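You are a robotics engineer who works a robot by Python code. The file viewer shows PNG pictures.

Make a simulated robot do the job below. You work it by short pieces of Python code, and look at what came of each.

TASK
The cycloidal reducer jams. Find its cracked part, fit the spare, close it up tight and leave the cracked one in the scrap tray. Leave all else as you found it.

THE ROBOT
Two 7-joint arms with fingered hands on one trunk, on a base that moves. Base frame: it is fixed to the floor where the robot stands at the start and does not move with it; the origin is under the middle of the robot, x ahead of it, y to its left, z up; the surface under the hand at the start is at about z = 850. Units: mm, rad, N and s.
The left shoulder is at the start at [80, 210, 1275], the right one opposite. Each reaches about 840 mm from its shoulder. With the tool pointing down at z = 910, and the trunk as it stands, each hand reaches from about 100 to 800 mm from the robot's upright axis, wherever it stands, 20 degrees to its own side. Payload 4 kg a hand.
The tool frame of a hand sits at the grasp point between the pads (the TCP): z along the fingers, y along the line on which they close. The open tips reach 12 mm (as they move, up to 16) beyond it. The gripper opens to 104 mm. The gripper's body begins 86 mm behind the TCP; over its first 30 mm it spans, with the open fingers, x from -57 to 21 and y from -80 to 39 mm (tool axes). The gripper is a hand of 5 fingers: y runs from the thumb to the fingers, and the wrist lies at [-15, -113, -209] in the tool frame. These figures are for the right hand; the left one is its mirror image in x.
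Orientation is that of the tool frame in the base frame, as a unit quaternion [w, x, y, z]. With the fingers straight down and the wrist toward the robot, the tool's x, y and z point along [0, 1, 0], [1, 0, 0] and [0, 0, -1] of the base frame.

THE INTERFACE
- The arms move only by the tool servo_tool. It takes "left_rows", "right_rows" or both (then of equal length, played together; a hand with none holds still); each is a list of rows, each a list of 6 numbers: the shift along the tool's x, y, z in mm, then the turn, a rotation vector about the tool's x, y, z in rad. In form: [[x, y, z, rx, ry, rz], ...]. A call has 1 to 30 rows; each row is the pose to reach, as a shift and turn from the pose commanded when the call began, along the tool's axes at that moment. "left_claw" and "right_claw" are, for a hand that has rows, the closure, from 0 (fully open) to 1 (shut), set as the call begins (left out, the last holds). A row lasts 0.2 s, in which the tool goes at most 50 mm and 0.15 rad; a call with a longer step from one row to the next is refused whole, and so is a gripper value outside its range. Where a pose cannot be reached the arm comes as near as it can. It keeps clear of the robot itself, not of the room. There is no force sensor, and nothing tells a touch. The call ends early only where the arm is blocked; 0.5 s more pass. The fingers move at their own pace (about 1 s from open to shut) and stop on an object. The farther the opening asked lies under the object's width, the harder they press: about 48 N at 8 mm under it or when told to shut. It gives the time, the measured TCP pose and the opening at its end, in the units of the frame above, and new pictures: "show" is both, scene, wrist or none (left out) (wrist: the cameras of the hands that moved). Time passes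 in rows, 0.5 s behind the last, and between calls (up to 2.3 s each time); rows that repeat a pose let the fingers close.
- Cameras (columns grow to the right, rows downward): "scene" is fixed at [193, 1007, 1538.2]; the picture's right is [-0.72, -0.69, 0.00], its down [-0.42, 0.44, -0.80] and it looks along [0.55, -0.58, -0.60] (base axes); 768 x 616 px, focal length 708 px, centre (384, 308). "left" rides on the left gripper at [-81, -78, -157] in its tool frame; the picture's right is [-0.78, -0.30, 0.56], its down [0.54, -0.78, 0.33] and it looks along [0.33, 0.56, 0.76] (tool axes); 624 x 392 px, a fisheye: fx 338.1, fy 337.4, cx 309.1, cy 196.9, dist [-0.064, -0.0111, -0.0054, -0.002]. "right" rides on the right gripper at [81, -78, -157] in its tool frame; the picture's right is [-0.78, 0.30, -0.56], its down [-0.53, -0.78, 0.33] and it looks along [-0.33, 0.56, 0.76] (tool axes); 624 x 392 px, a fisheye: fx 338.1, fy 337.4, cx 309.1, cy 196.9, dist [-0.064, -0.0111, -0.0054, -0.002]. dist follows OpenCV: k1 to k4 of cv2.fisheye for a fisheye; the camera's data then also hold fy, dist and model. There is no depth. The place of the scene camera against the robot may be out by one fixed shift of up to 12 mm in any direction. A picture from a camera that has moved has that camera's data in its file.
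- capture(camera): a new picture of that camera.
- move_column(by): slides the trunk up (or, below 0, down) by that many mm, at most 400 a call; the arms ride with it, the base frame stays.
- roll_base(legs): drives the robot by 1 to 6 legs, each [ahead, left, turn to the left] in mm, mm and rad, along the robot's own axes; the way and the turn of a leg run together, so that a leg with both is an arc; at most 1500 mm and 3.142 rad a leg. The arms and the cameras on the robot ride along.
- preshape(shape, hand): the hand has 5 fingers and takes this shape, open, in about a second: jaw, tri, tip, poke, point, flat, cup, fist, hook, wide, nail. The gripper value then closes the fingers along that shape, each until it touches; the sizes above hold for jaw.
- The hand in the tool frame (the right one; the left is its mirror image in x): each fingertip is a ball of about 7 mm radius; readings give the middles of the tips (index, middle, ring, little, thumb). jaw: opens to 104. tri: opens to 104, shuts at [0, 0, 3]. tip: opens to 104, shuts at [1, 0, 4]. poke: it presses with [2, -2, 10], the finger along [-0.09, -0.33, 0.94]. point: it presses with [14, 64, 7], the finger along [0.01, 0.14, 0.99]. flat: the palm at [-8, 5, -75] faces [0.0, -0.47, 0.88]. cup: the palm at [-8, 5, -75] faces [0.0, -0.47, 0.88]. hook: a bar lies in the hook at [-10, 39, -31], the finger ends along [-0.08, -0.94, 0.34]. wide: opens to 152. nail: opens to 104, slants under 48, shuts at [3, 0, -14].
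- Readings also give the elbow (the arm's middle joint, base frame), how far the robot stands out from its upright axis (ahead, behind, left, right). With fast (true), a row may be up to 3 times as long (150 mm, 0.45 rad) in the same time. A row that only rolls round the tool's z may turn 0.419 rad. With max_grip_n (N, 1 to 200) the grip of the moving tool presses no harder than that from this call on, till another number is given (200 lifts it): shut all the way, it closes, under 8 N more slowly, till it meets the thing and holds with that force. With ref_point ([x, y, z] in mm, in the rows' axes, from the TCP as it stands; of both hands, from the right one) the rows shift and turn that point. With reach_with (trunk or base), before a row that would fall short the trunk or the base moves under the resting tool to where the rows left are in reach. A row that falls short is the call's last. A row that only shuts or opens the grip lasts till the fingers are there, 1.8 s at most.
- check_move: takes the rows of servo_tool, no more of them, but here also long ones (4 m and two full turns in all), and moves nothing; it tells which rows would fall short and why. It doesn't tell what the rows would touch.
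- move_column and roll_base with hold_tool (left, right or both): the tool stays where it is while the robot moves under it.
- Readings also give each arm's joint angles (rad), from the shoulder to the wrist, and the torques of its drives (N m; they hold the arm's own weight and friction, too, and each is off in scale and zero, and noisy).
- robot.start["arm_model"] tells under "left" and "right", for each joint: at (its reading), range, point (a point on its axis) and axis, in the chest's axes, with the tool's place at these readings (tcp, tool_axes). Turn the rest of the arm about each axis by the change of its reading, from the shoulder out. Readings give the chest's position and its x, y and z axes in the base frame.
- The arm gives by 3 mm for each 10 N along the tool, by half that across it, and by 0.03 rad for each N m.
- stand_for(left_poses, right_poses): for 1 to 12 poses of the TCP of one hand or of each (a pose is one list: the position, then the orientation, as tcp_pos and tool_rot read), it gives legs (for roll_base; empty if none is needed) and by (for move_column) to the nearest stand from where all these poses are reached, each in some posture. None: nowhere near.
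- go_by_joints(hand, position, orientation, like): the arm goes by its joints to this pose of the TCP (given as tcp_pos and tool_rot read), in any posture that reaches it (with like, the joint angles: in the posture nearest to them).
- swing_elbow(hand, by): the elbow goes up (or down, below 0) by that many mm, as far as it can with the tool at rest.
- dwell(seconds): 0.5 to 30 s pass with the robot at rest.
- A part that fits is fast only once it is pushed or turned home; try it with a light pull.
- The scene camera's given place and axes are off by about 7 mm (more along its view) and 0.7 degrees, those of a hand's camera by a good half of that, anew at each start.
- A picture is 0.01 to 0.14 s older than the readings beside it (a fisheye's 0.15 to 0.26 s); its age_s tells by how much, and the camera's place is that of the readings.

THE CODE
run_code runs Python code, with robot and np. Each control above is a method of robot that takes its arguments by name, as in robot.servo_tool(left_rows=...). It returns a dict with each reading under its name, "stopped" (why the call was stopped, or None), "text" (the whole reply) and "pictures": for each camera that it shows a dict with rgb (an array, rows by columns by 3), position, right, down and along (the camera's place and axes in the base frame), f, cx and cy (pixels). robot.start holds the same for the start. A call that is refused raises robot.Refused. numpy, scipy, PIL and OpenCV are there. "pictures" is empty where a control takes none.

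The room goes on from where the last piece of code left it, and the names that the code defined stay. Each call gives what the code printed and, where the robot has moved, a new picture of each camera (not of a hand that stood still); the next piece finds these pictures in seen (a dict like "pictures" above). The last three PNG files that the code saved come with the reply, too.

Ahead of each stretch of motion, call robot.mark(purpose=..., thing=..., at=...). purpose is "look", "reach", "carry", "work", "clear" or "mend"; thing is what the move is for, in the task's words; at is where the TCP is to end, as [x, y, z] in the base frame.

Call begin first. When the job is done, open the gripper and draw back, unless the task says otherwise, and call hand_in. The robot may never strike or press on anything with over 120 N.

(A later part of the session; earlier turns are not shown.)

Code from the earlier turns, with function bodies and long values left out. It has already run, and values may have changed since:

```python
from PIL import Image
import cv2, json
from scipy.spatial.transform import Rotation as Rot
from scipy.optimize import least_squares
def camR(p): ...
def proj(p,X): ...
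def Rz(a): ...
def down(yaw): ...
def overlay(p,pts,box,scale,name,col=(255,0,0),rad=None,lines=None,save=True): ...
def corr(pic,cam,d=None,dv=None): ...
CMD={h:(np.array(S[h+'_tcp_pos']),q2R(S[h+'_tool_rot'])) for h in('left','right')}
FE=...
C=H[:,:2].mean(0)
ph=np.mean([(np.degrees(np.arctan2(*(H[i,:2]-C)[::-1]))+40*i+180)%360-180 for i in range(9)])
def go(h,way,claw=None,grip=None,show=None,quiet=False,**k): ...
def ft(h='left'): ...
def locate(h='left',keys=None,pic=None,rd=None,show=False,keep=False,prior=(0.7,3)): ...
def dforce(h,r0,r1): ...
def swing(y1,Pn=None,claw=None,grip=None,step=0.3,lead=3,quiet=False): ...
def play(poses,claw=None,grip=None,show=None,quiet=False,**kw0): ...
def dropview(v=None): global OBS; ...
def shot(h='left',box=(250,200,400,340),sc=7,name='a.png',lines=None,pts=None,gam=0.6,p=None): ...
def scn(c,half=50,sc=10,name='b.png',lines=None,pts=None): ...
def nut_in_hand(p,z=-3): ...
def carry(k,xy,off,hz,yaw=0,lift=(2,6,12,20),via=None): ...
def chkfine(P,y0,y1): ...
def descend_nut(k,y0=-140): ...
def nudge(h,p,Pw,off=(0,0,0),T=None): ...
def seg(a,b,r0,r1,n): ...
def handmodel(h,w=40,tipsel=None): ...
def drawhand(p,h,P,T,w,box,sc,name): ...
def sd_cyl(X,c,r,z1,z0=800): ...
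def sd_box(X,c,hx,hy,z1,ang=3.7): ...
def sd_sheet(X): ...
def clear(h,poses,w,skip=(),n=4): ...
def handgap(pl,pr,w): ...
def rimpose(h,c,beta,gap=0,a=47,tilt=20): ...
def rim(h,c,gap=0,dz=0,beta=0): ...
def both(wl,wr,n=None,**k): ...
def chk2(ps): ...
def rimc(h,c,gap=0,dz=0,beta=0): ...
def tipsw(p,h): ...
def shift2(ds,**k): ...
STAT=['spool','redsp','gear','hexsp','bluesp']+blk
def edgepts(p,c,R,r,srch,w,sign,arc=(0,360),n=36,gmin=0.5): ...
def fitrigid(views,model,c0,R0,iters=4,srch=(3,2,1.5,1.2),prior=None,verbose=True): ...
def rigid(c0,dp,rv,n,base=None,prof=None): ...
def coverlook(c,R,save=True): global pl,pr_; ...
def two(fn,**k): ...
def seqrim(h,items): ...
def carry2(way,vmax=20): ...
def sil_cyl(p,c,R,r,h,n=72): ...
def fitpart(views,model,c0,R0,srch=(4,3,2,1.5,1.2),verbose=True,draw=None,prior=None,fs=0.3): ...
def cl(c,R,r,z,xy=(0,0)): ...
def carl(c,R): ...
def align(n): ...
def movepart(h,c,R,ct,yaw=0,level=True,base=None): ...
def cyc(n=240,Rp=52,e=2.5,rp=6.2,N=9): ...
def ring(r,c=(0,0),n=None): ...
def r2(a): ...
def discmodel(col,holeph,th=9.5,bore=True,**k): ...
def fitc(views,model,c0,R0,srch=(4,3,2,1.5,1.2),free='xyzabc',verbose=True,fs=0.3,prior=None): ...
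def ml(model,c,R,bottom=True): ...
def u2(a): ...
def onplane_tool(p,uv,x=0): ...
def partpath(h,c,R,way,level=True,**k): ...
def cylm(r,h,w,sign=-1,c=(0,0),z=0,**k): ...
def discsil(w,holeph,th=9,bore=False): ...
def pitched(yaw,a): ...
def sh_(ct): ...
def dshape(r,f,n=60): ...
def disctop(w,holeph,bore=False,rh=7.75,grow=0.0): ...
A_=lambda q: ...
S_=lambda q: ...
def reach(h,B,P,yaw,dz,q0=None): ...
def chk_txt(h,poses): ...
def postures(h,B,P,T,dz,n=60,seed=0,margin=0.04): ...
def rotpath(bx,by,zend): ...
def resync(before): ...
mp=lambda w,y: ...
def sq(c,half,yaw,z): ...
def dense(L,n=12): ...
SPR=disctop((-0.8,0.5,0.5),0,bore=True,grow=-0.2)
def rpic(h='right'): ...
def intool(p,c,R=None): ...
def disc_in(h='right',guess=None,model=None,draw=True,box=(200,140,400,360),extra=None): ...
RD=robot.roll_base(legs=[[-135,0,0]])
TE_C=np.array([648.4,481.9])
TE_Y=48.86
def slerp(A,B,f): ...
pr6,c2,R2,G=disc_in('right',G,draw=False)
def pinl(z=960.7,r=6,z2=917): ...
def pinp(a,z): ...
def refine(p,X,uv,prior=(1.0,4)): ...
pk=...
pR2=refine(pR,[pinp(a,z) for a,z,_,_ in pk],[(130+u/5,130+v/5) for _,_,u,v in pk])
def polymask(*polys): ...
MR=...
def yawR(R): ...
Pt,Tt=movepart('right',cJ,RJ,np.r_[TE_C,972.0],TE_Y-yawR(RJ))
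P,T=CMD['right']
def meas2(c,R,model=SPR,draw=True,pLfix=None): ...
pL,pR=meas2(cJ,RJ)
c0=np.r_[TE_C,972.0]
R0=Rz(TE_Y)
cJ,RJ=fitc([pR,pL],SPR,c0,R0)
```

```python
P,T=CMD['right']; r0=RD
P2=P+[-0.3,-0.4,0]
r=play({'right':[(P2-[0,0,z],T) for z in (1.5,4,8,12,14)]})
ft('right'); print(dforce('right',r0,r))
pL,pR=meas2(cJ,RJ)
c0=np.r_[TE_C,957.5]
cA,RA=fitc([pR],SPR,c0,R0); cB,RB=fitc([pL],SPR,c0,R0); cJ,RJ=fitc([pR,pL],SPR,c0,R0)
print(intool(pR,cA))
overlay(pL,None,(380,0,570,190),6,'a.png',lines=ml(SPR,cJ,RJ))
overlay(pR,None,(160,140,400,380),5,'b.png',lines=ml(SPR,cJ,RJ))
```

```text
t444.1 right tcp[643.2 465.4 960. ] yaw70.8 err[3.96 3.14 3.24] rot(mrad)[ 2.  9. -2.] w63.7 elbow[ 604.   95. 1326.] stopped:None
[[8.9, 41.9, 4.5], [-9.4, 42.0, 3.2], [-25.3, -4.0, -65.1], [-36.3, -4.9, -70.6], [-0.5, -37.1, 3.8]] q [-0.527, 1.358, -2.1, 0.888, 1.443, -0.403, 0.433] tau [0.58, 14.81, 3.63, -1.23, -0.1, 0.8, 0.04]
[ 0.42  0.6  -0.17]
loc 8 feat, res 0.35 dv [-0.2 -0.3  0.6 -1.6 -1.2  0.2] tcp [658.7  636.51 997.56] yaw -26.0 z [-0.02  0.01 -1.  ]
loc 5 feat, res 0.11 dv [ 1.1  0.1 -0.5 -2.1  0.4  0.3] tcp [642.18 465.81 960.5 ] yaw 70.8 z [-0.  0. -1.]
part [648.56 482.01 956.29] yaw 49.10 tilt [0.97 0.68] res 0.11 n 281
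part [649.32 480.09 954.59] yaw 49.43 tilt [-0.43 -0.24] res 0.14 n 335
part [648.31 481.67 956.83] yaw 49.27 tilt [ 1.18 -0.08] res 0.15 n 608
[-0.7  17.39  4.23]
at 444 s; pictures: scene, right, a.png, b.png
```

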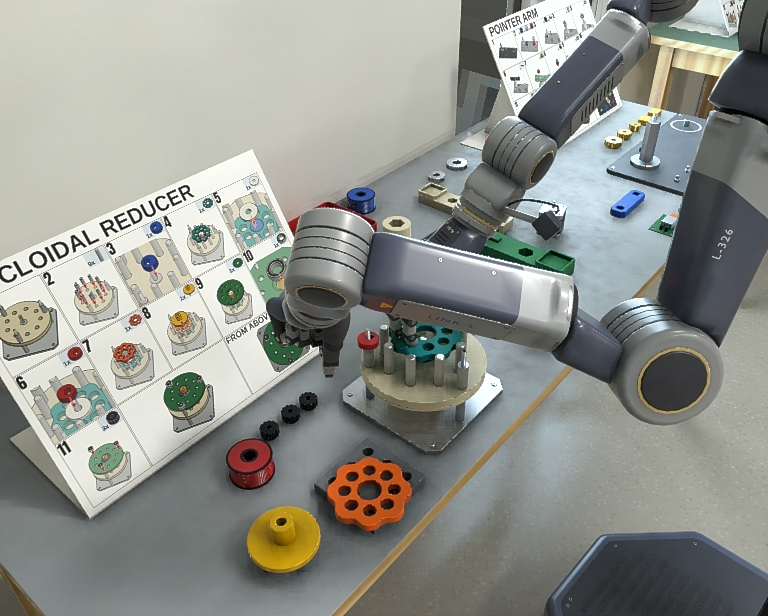

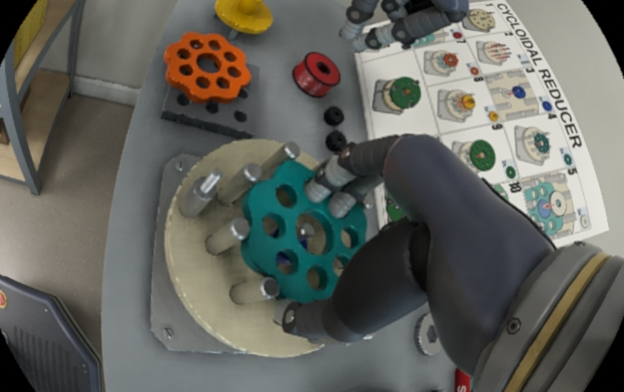

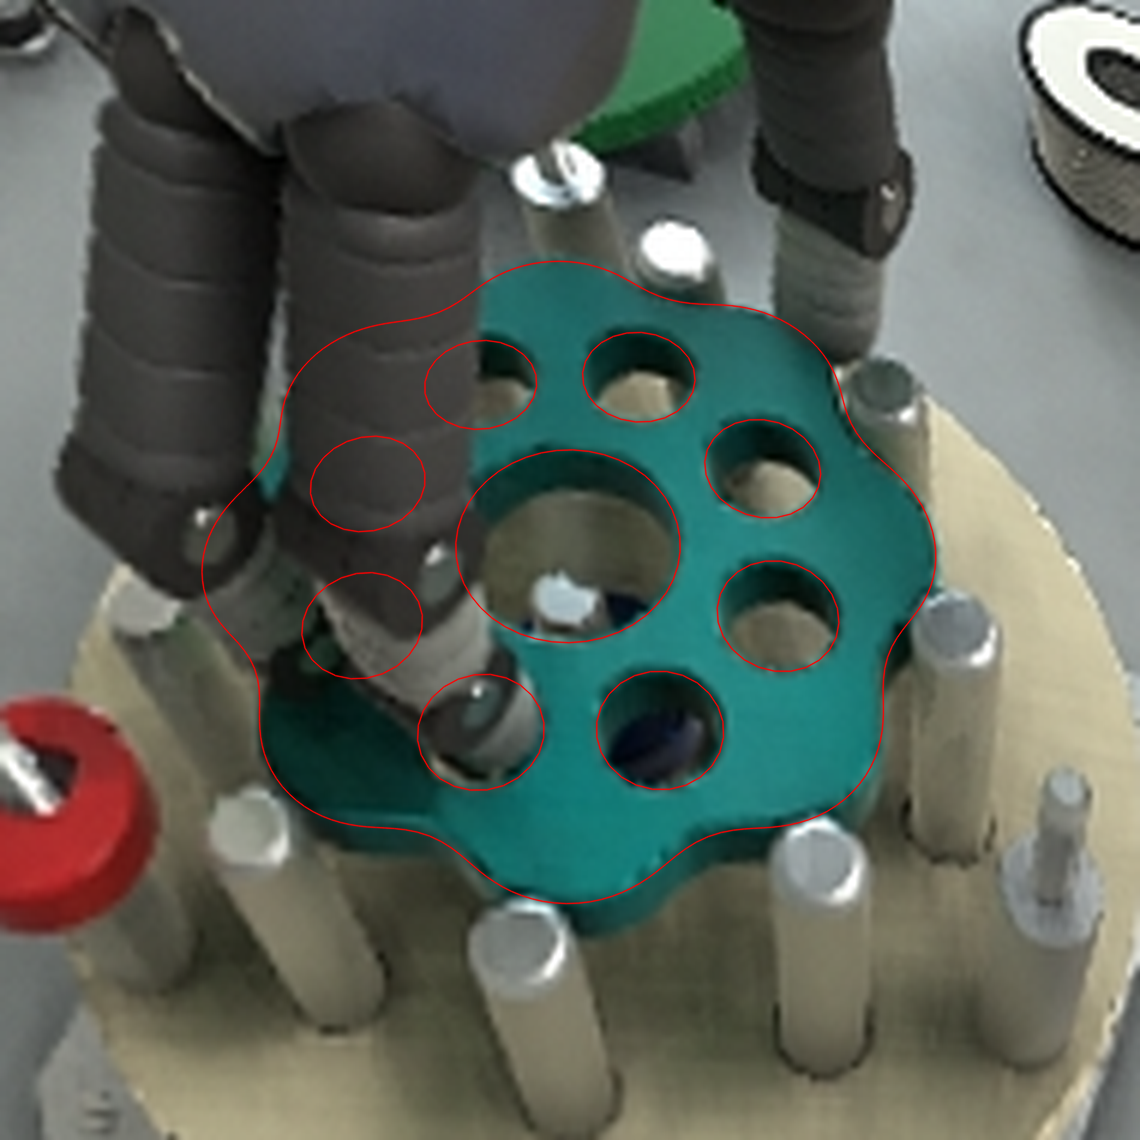

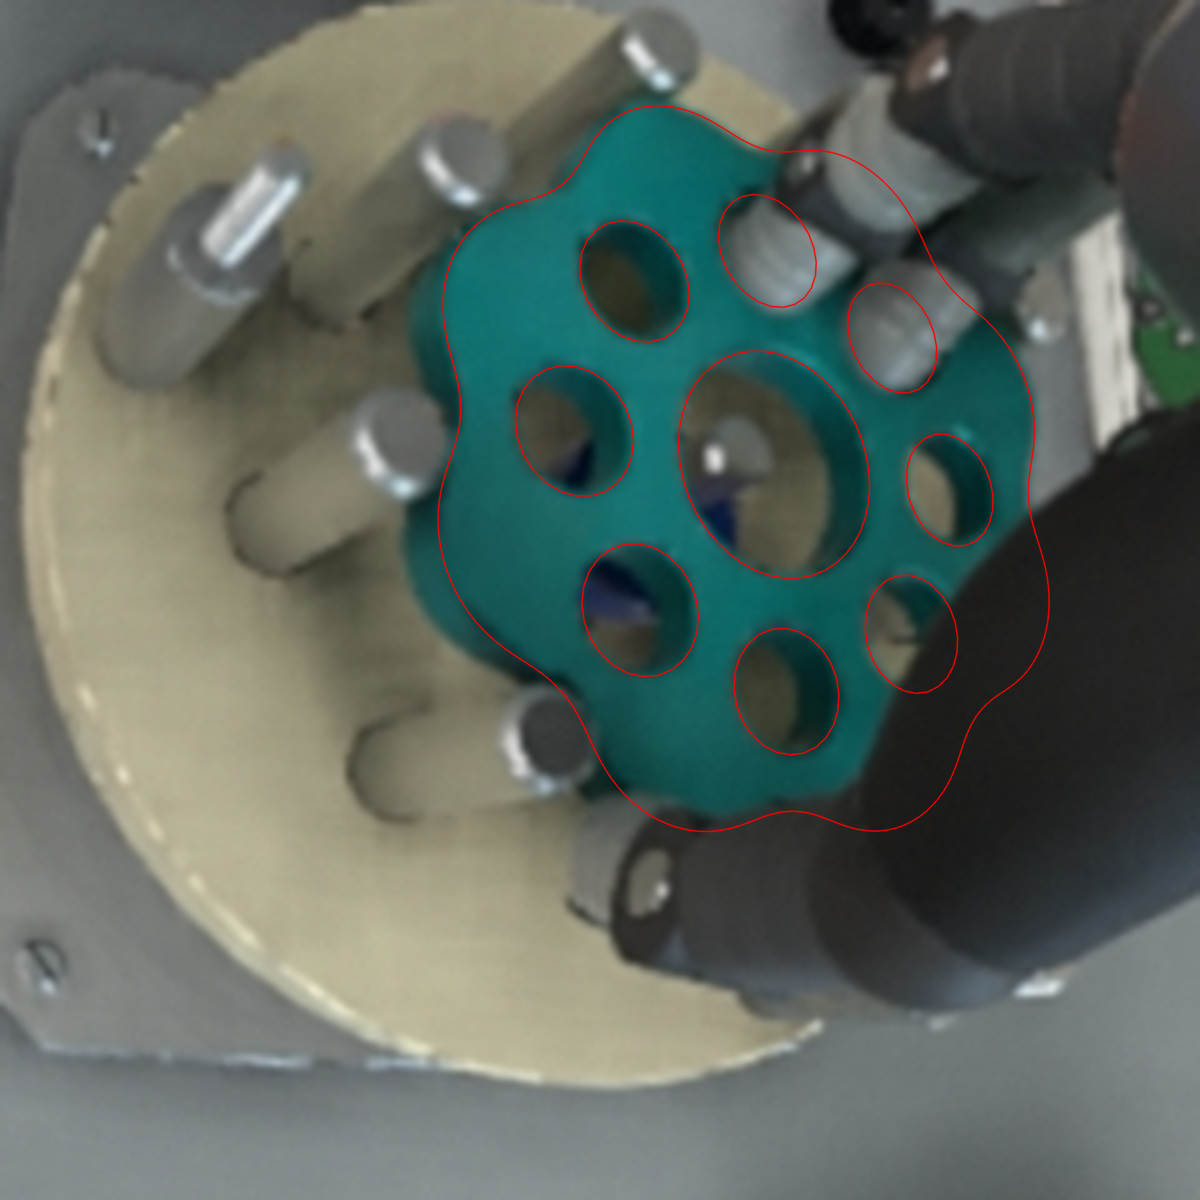

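```python
P,T=CMD['right']; r0=RD
P2=P+[0,0.1,0]
r=play({'right':[(P2-[0,0,z],T) for z in (4,10,16,19.5,19.5)]})
ft('right'); print(dforce('right',r0,r))
pL,pR=meas2(cJ,RJ)
c0=np.r_[TE_C,937.5]
cA,RA=fitc([pR],SPR,c0,R0); cJ,RJ=fitc([pR,pL],SPR,c0,R0)
print(intool(pR,cA))
overlay(pL,None,(380,20,570,210),6,'a.png',lines=ml(SPR,cJ,RJ))
overlay(pR,None,(160,120,400,360),5,'b.png',lines=ml(SPR,cJ,RJ)+[cl(np.r_[TE_C,926],np.eye(3),13.9,0)])
```

```text
t445.1 right tcp[641.  465.7 941.6] yaw70.8 err[1.76 3.34 4.34] rot(mrad)[ 2.  9. -2.] w63.7 elbow[ 595.  100. 1313.] stopped:None
[[8.9, 41.9, 4.5], [-9.4, 42.0, 3.2], [-25.3, -4.0, -65.1], [-36.3, -4.9, -70.6], [-0.5, -37.1, 3.8]] q [-0.545, 1.307, -2.089, 0.834, 1.442, -0.382, 0.403] tau [0.06, 14.24, 2.69, -0.65, -0.11, 0.76, 0.0]
[-0.3   0.64 -2.13]
loc 5 feat, res 0.14 dv [-0.3 -0.4  0.  -1.5 -2.6 -0.1] tcp [658.71 636.46 998.17] yaw -26.0 z [-0.02  0.01 -1.  ]
loc 6 feat, res 0.15 dv [-0.3  0.5 -0.8 -5.3  1.9  2.7] tcp [641.42 466.04 942.44] yaw 70.6 z [-0.    0.01 -1.  ]
part [648.19 482.52 937.79] yaw 49.27 tilt [ 0.91 -0.18] res 0.15 n 265
part [647.77 481.95 938.8 ] yaw 49.55 tilt [ 1.44 -0.5 ] res 0.17 n 524
[-0.94 17.76  4.73]
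at 445 s; pictures: scene, right, a.png, b.png
```

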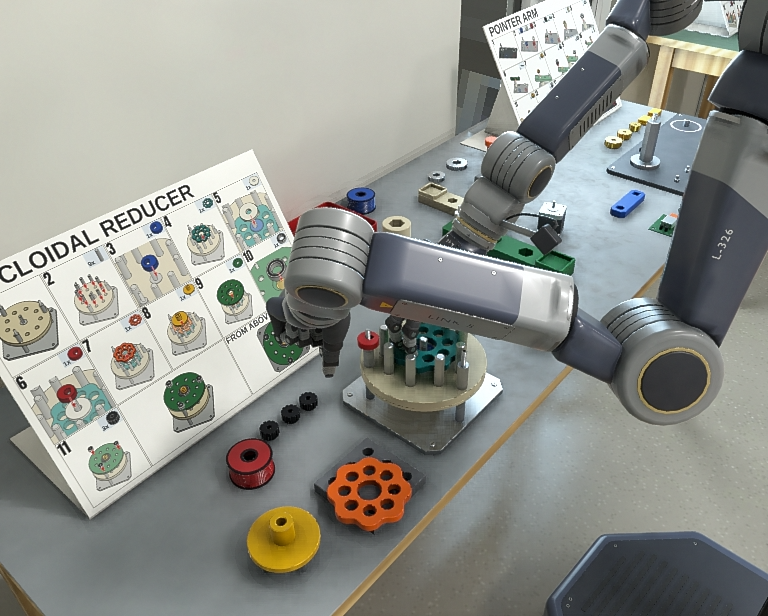

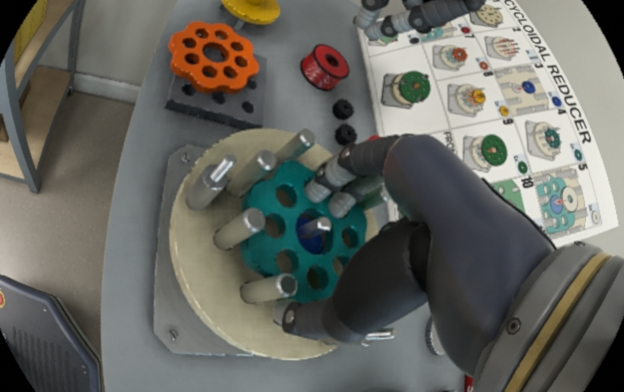

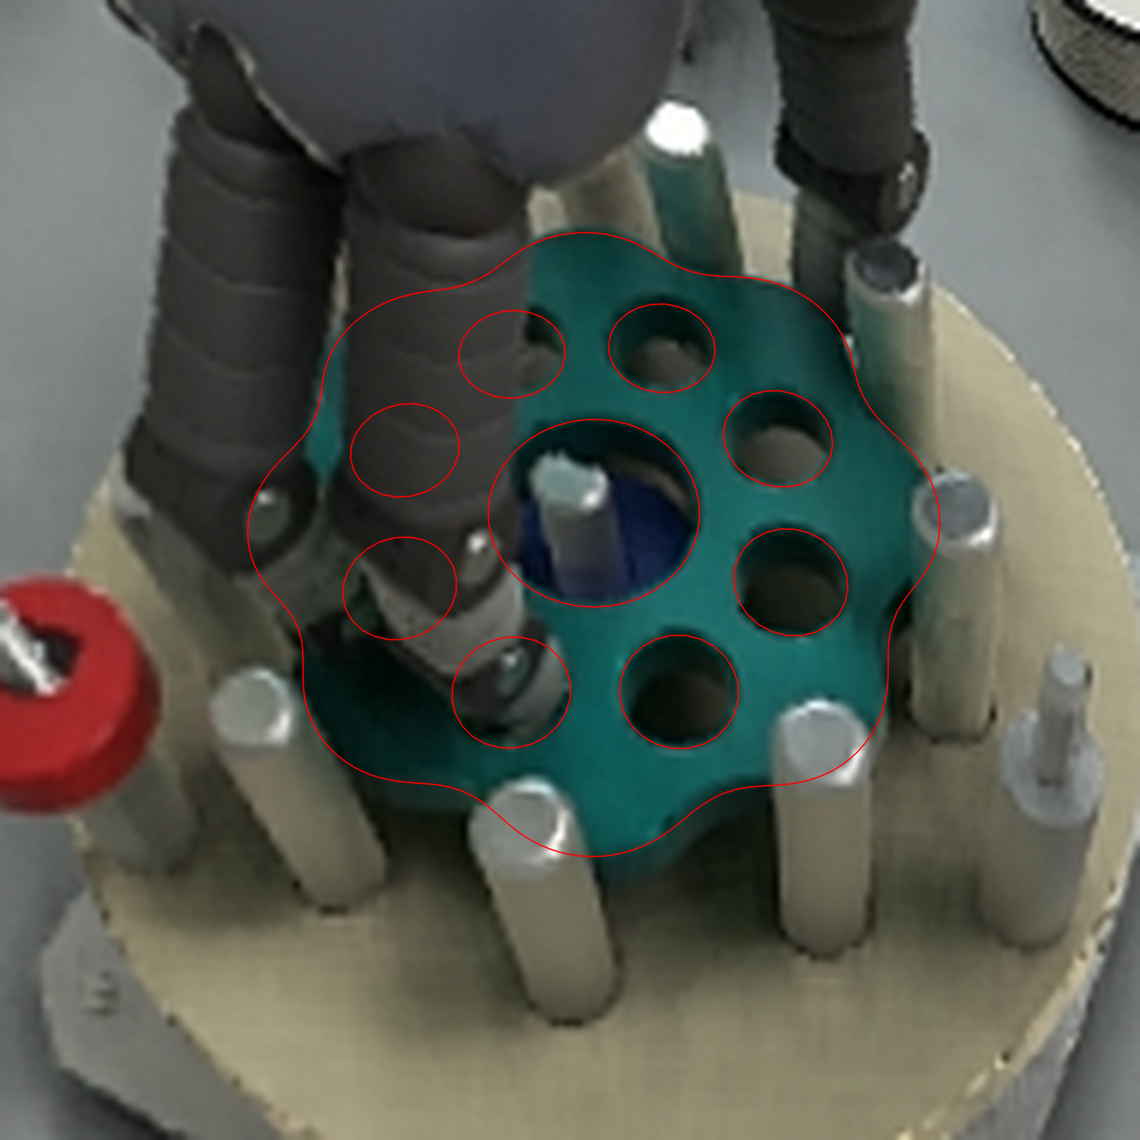

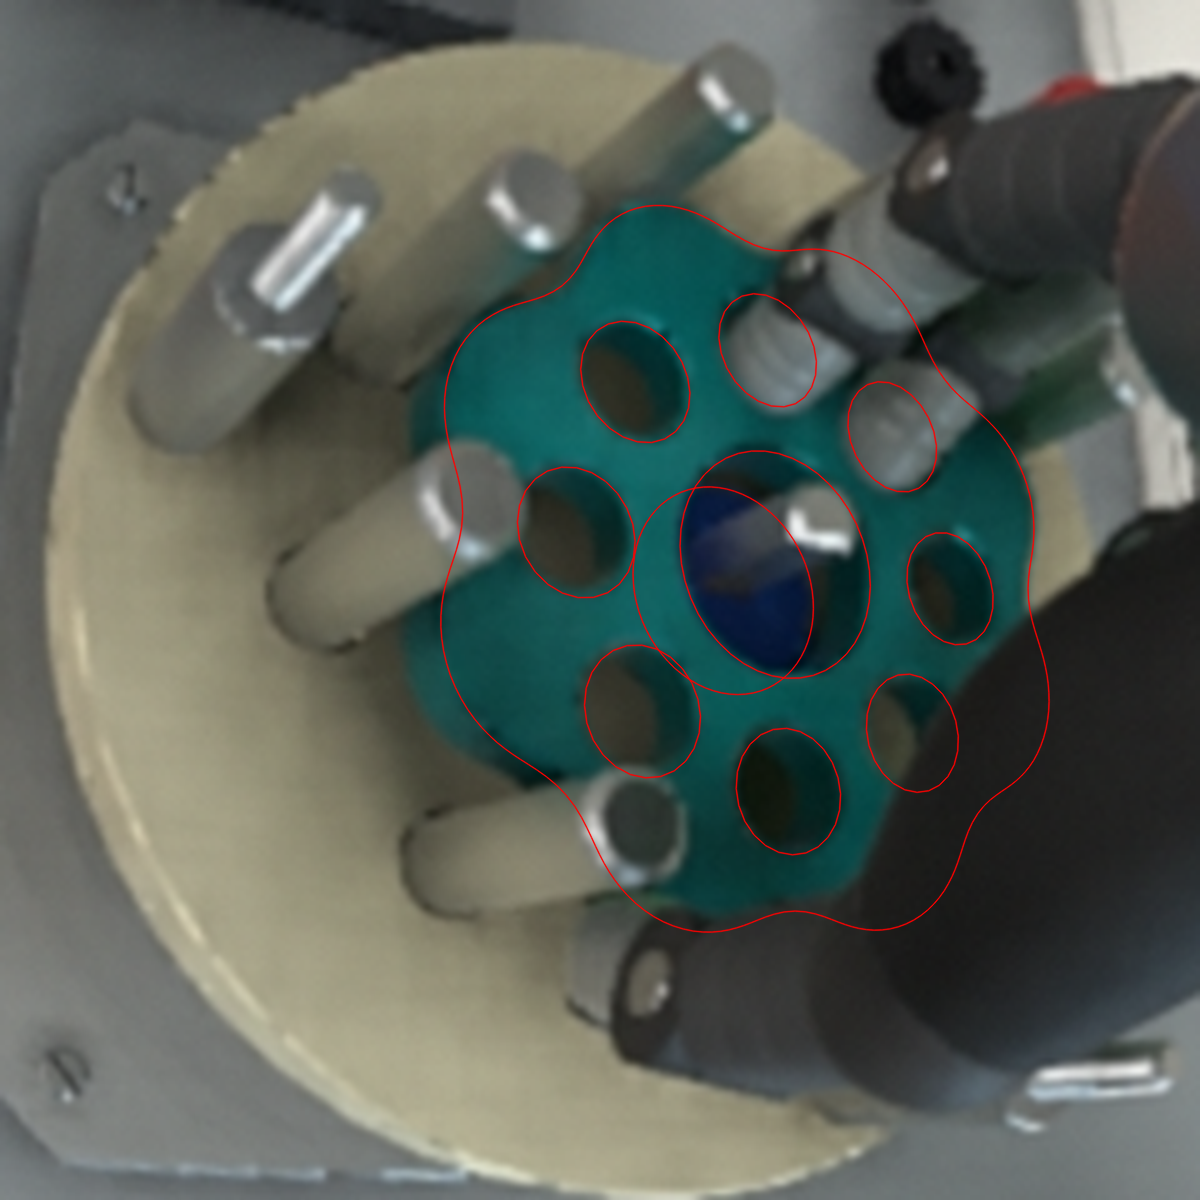

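```python
P,T=CMD['right']; r0=RD
P2=P+[0.5,-0.1,0]
r=play({'right':[(P2-[0,0,z],T) for z in (2,4.5,8,11,13,13)]})
ft('right'); print(dforce('right',r0,r))
pL,pR=meas2(cJ,RJ)
c0=np.r_[TE_C,926]
cA,RA=fitc([pR],SPR,c0,R0); cJ,RJ=fitc([pR,pL],SPR,c0,R0)
print(intool(pR,cA))
overlay(pL,None,(380,20,570,210),6,'a.png',lines=ml(SPR,cJ,RJ))
overlay(pR,None,(160,120,400,360),5,'b.png')
```

```text
t446.4 right tcp[642.6 466.9 929.3] yaw70.7 err[2.86 4.64 5.04] rot(mrad)[ 4.  9. -4.] w61.5 elbow[ 592.  101. 1302.] stopped:None
[[9.6, 40.6, 3.8], [-9.0, 40.8, 2.9], [-24.9, -3.5, -65.6], [-36.0, -5.1, -70.1], [0.2, -35.5, 2.7]] q [-0.559, 1.271, -2.077, 0.791, 1.449, -0.368, 0.37] tau [0.66, 13.66, 2.65, -0.29, -0.06, 0.53, -0.06]
[-0.65 -1.69  0.71]
loc 6 feat, res 0.26 dv [-0.1 -0.3  0.2 -0.3 -1.4 -0. ] tcp [658.57 636.39 998.2 ] yaw -26.0 z [-0.02  0.01 -1.  ]
loc 6 feat, res 0.33 dv [ 0.3 -0.8  0.3 -1.1 -1.2 -1.5] tcp [642.09 466.26 928.99] yaw 70.7 z [-0.  0. -1.]
part [649.05 482.97 923.81] yaw 49.04 tilt [ 0.06 -0.08] res 0.14 n 217
part [648.1  482.01 925.49] yaw 49.03 tilt [0.91 0.05] res 0.16 n 445
[-1.08 18.07  5.22]
at 446 s; pictures: scene, right, a.png, b.png
```

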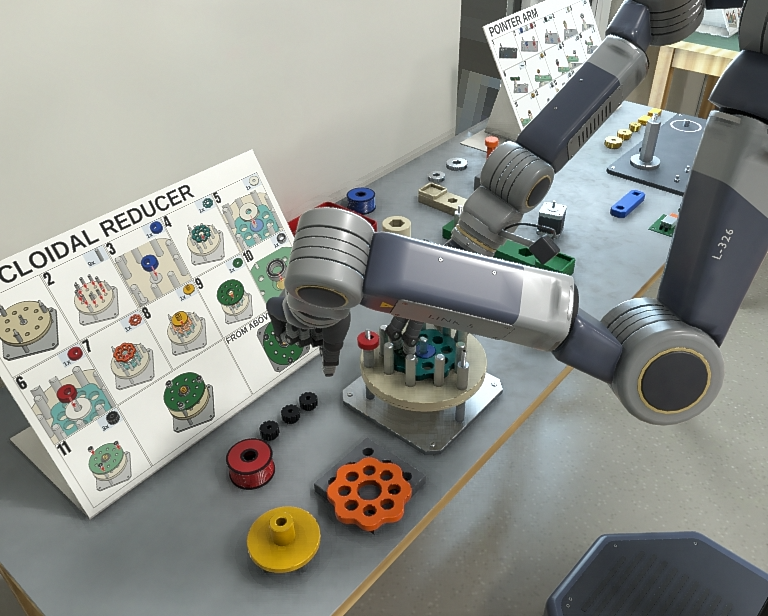

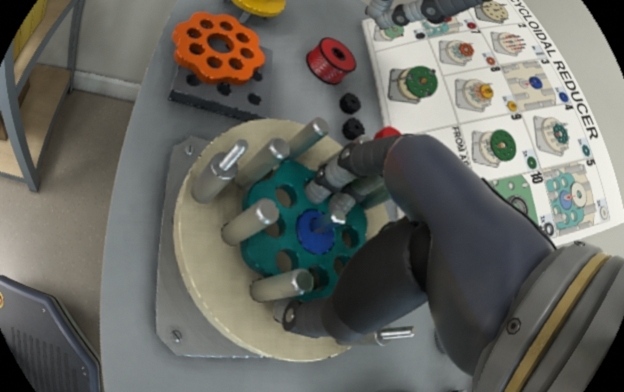

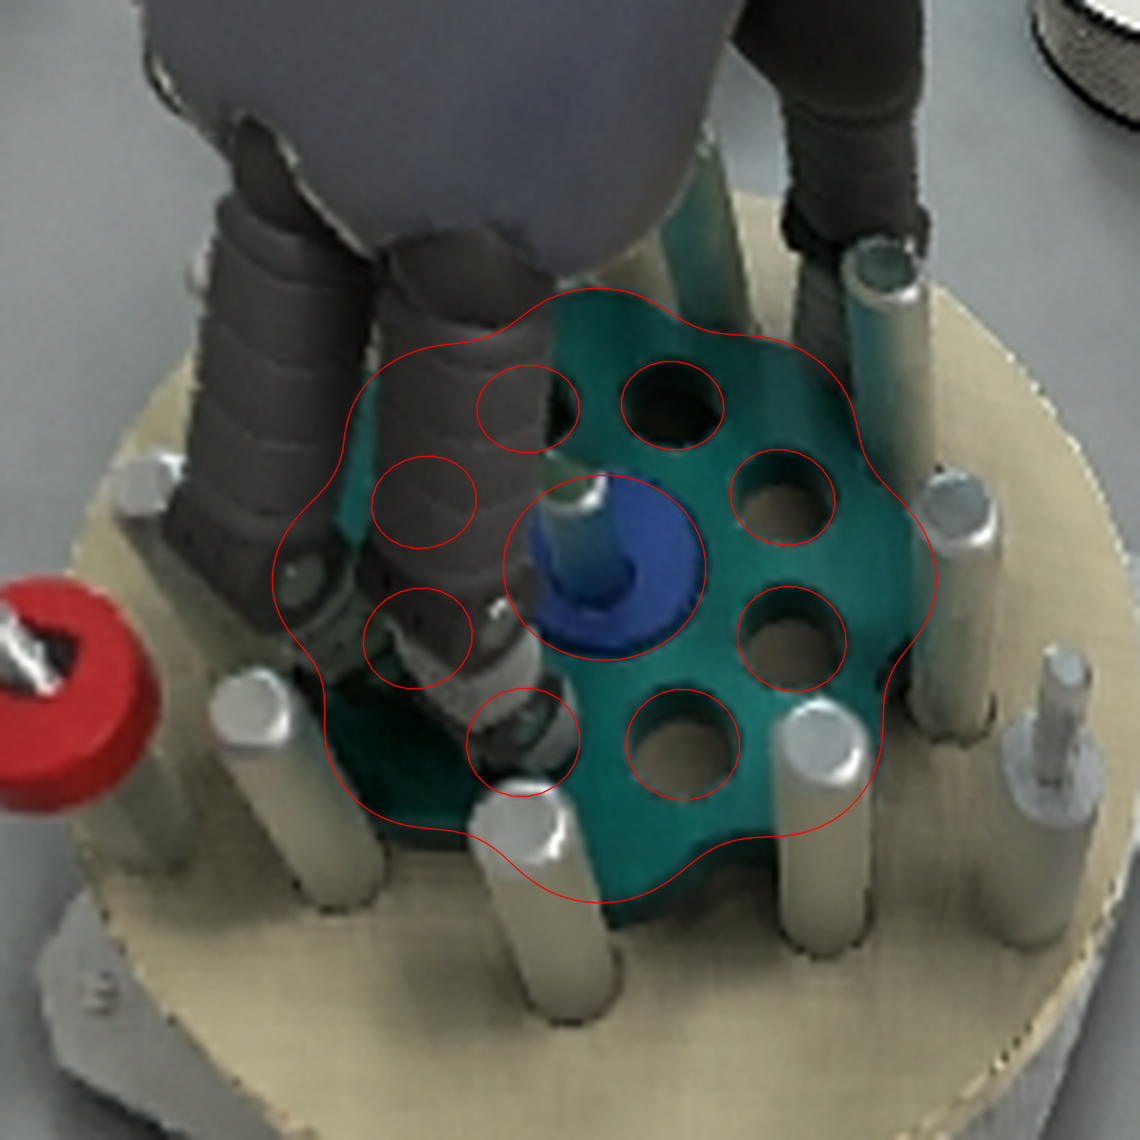

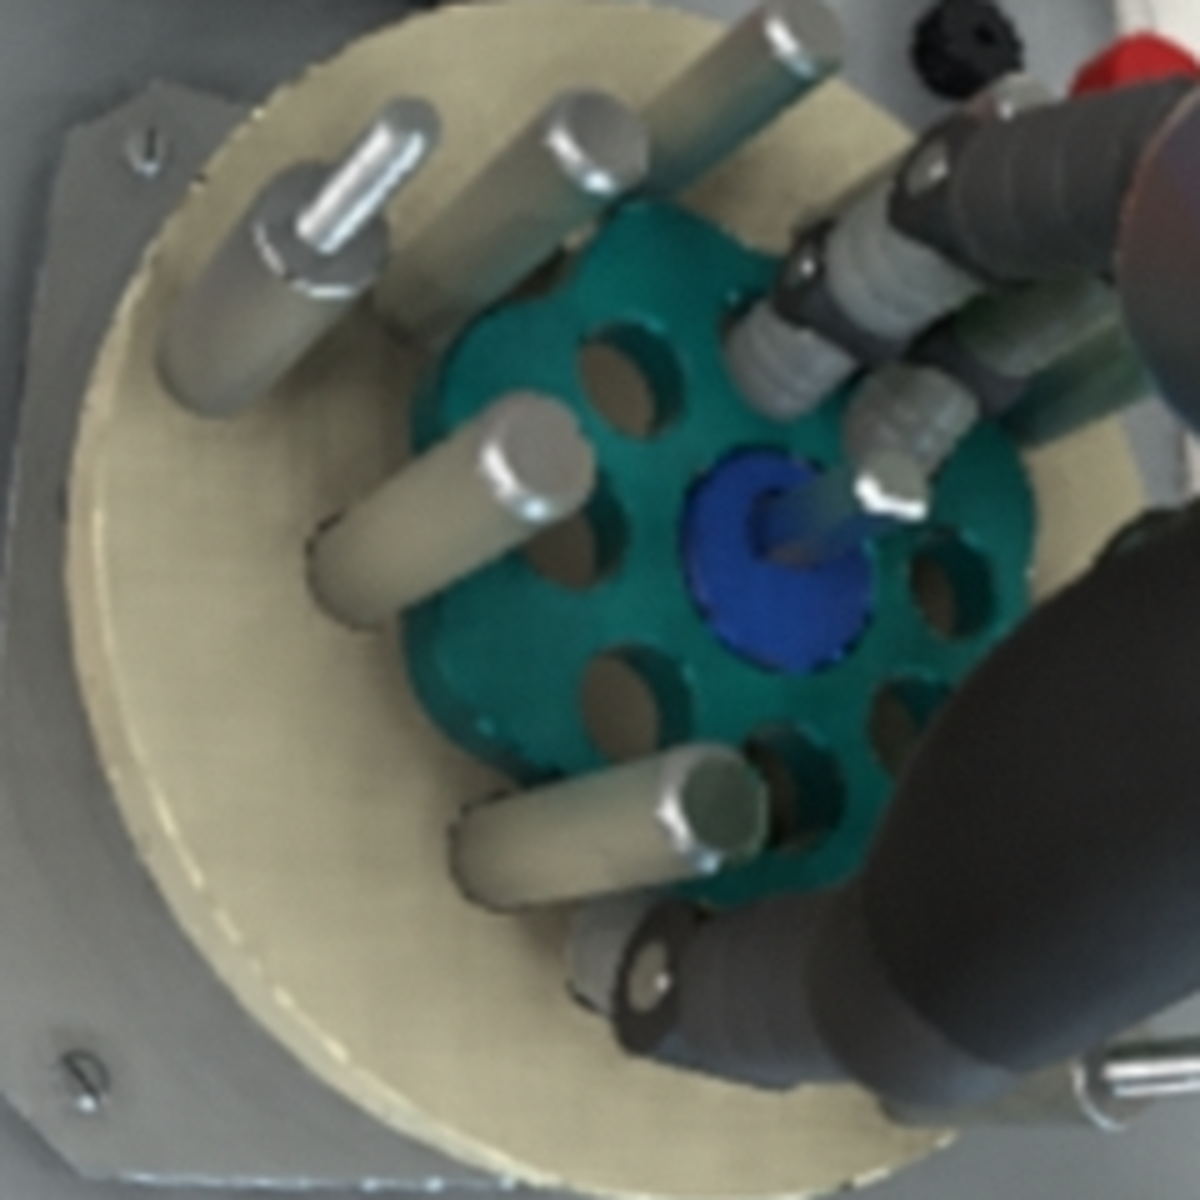

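```python
P,T=CMD['right']; Tm=pR['tcp'][1]
robot.mark(purpose='clear',thing='spare teal disc',at=[643.0,464.0,995.0])
P2=P+Tm@np.array([0,-1.3,0])
r=play({'right':[(P+Tm@np.array([0,-0.6,0]),T),(P2+[0,0,0.3],T),(P2+[0,0,1],T),(P2+[0,0,5],T),(P2+[0,0,14],T),(P2+[0,0,30],T),(P2+[0,0,50],T),(P2+[0,0,68],T)]},claw=0.31)
ft('right')
pL,pR=meas2(cJ,RJ)
cJ,RJ=fitc([pR,pL],SPR,c0,R0)
overlay(pL,None,(380,20,570,210),6,'a.png',lines=ml(SPR,cJ,RJ))
```

```text
t449.1 right tcp[642.  463.2 996. ] yaw70.7 err[2.69 2.17 3.74] rot(mrad)[ 5.  5. -4.] w72.4 elbow[ 609.   88. 1352.] stopped:None
[[8.4, 43.3, 4.1], [-9.8, 42.9, 4.1], [-25.6, -7.3, -54.9], [-35.4, -8.1, -62.1], [-0.2, -42.7, 3.3]] q [-0.492, 1.445, -2.094, 0.984, 1.443, -0.449, 0.476] tau [0.28, 14.13, 3.33, -0.81, -0.17, 0.54, 0.0]
loc 6 feat, res 0.19 dv [-0.  -0.5  0.1 -2.4 -3.2 -0.3] tcp [658.56 636.46 997.95] yaw -26.0 z [-0.02  0.01 -1.  ]
loc 7 feat, res 0.26 dv [ 0.1  0.7  0.3 -0.9  2.2 -2.4] tcp [642.11 463.87 995.69] yaw 70.8 z [-0.    0.01 -1.  ]
part [648.08 481.35 924.87] yaw 49.66 tilt [ 0.4  -0.71] res 0.13 n 794
at 450 s; pictures: scene, right, a.png
```

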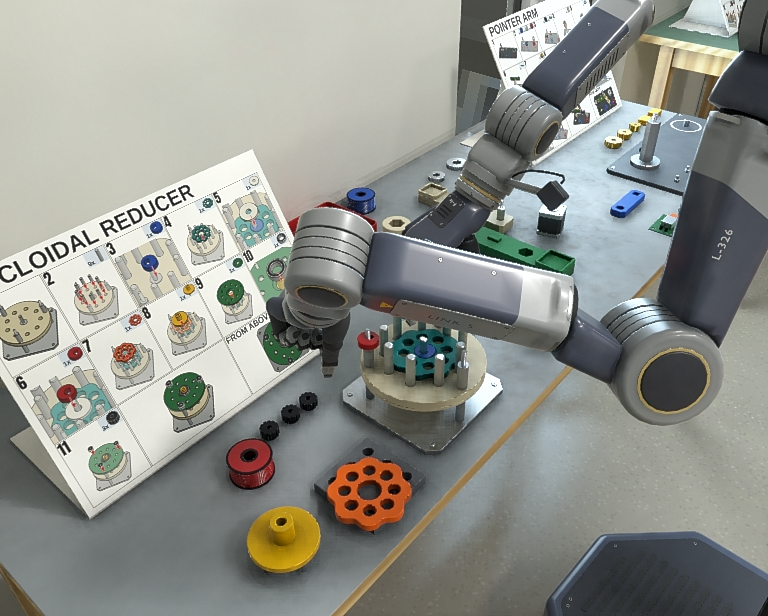

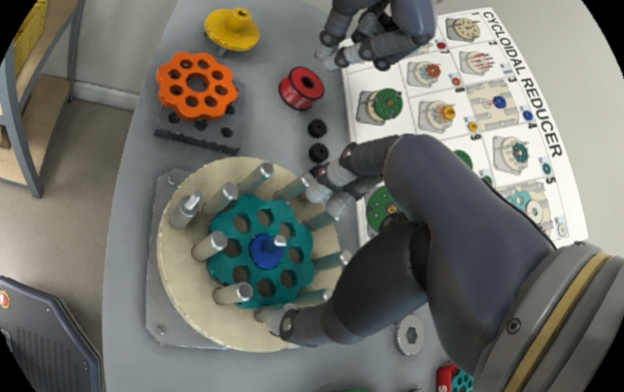

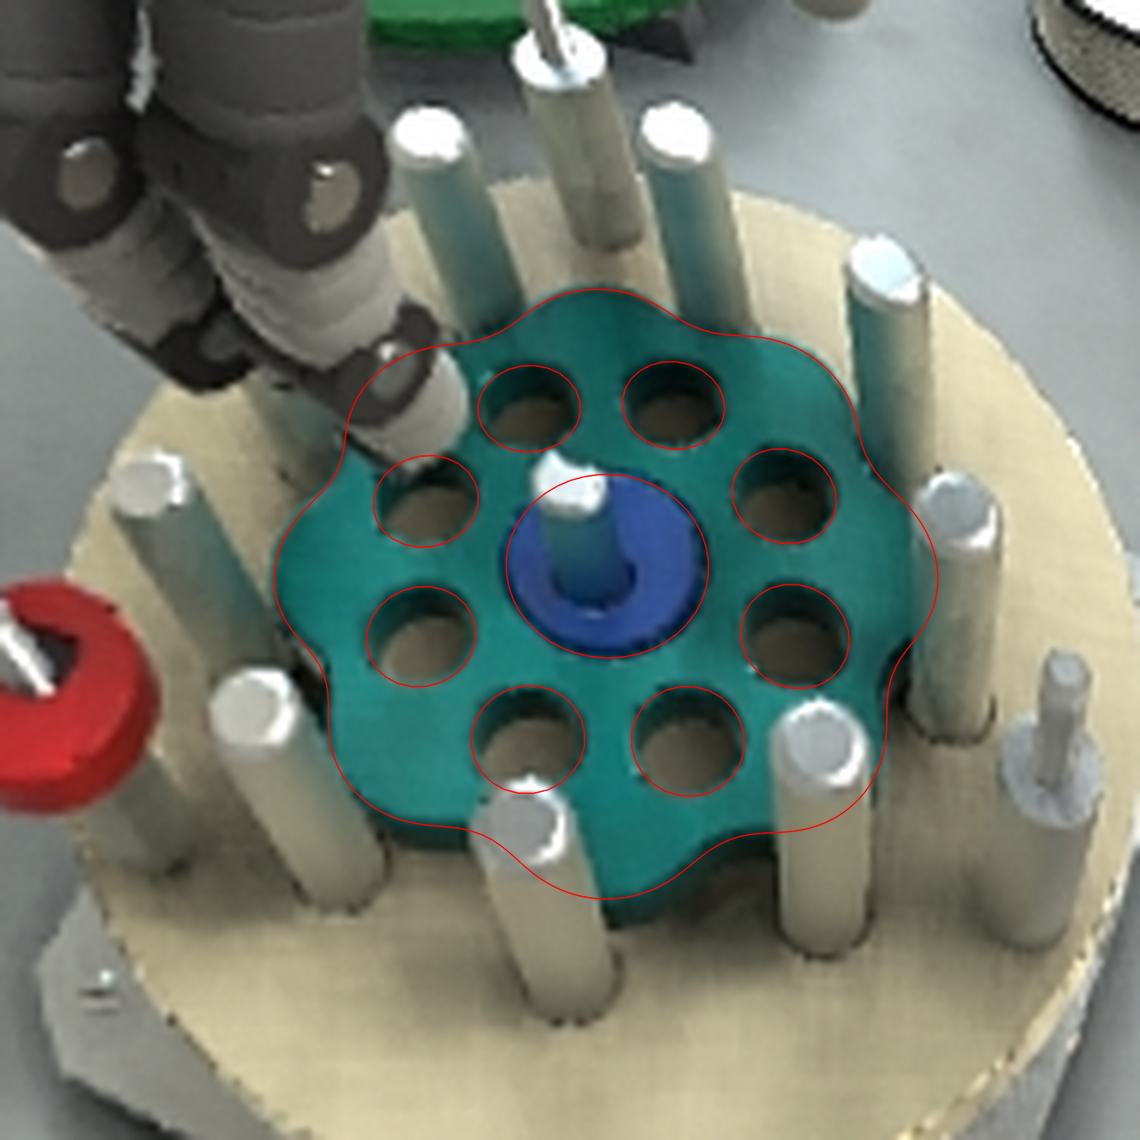

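```python
TE_NOW=(cJ.copy(),RJ.copy())
robot.mark(purpose='look',thing='fallen spacer',at=[740.0,170.0,1020.0])
r=go('right',[(np.array([655,420,1015.]),down(64)),(np.array([740,170,1020.]),down(25))],vmax=40)
pR=rpic('right'); pL=rpic('left'); ps3=corr(robot.capture(camera='scene')['pictures']['scene'],'scene')
Image.fromarray(pR['rgb']).resize((1560,980),Image.LANCZOS).save('a.png')
Image.fromarray(pL['rgb']).resize((1248,784),Image.LANCZOS).save('b.png')
```

```text
t452.0 right tcp[ 743.5  171.9 1024.6] yaw24.9 err[3.5 1.9 4.6] rot(mrad)[ 3.  8. -2.] w72.4 elbow[ 621. -138. 1404.] stopped:None
at 453 s; pictures: scene, right, a.png, b.png
```

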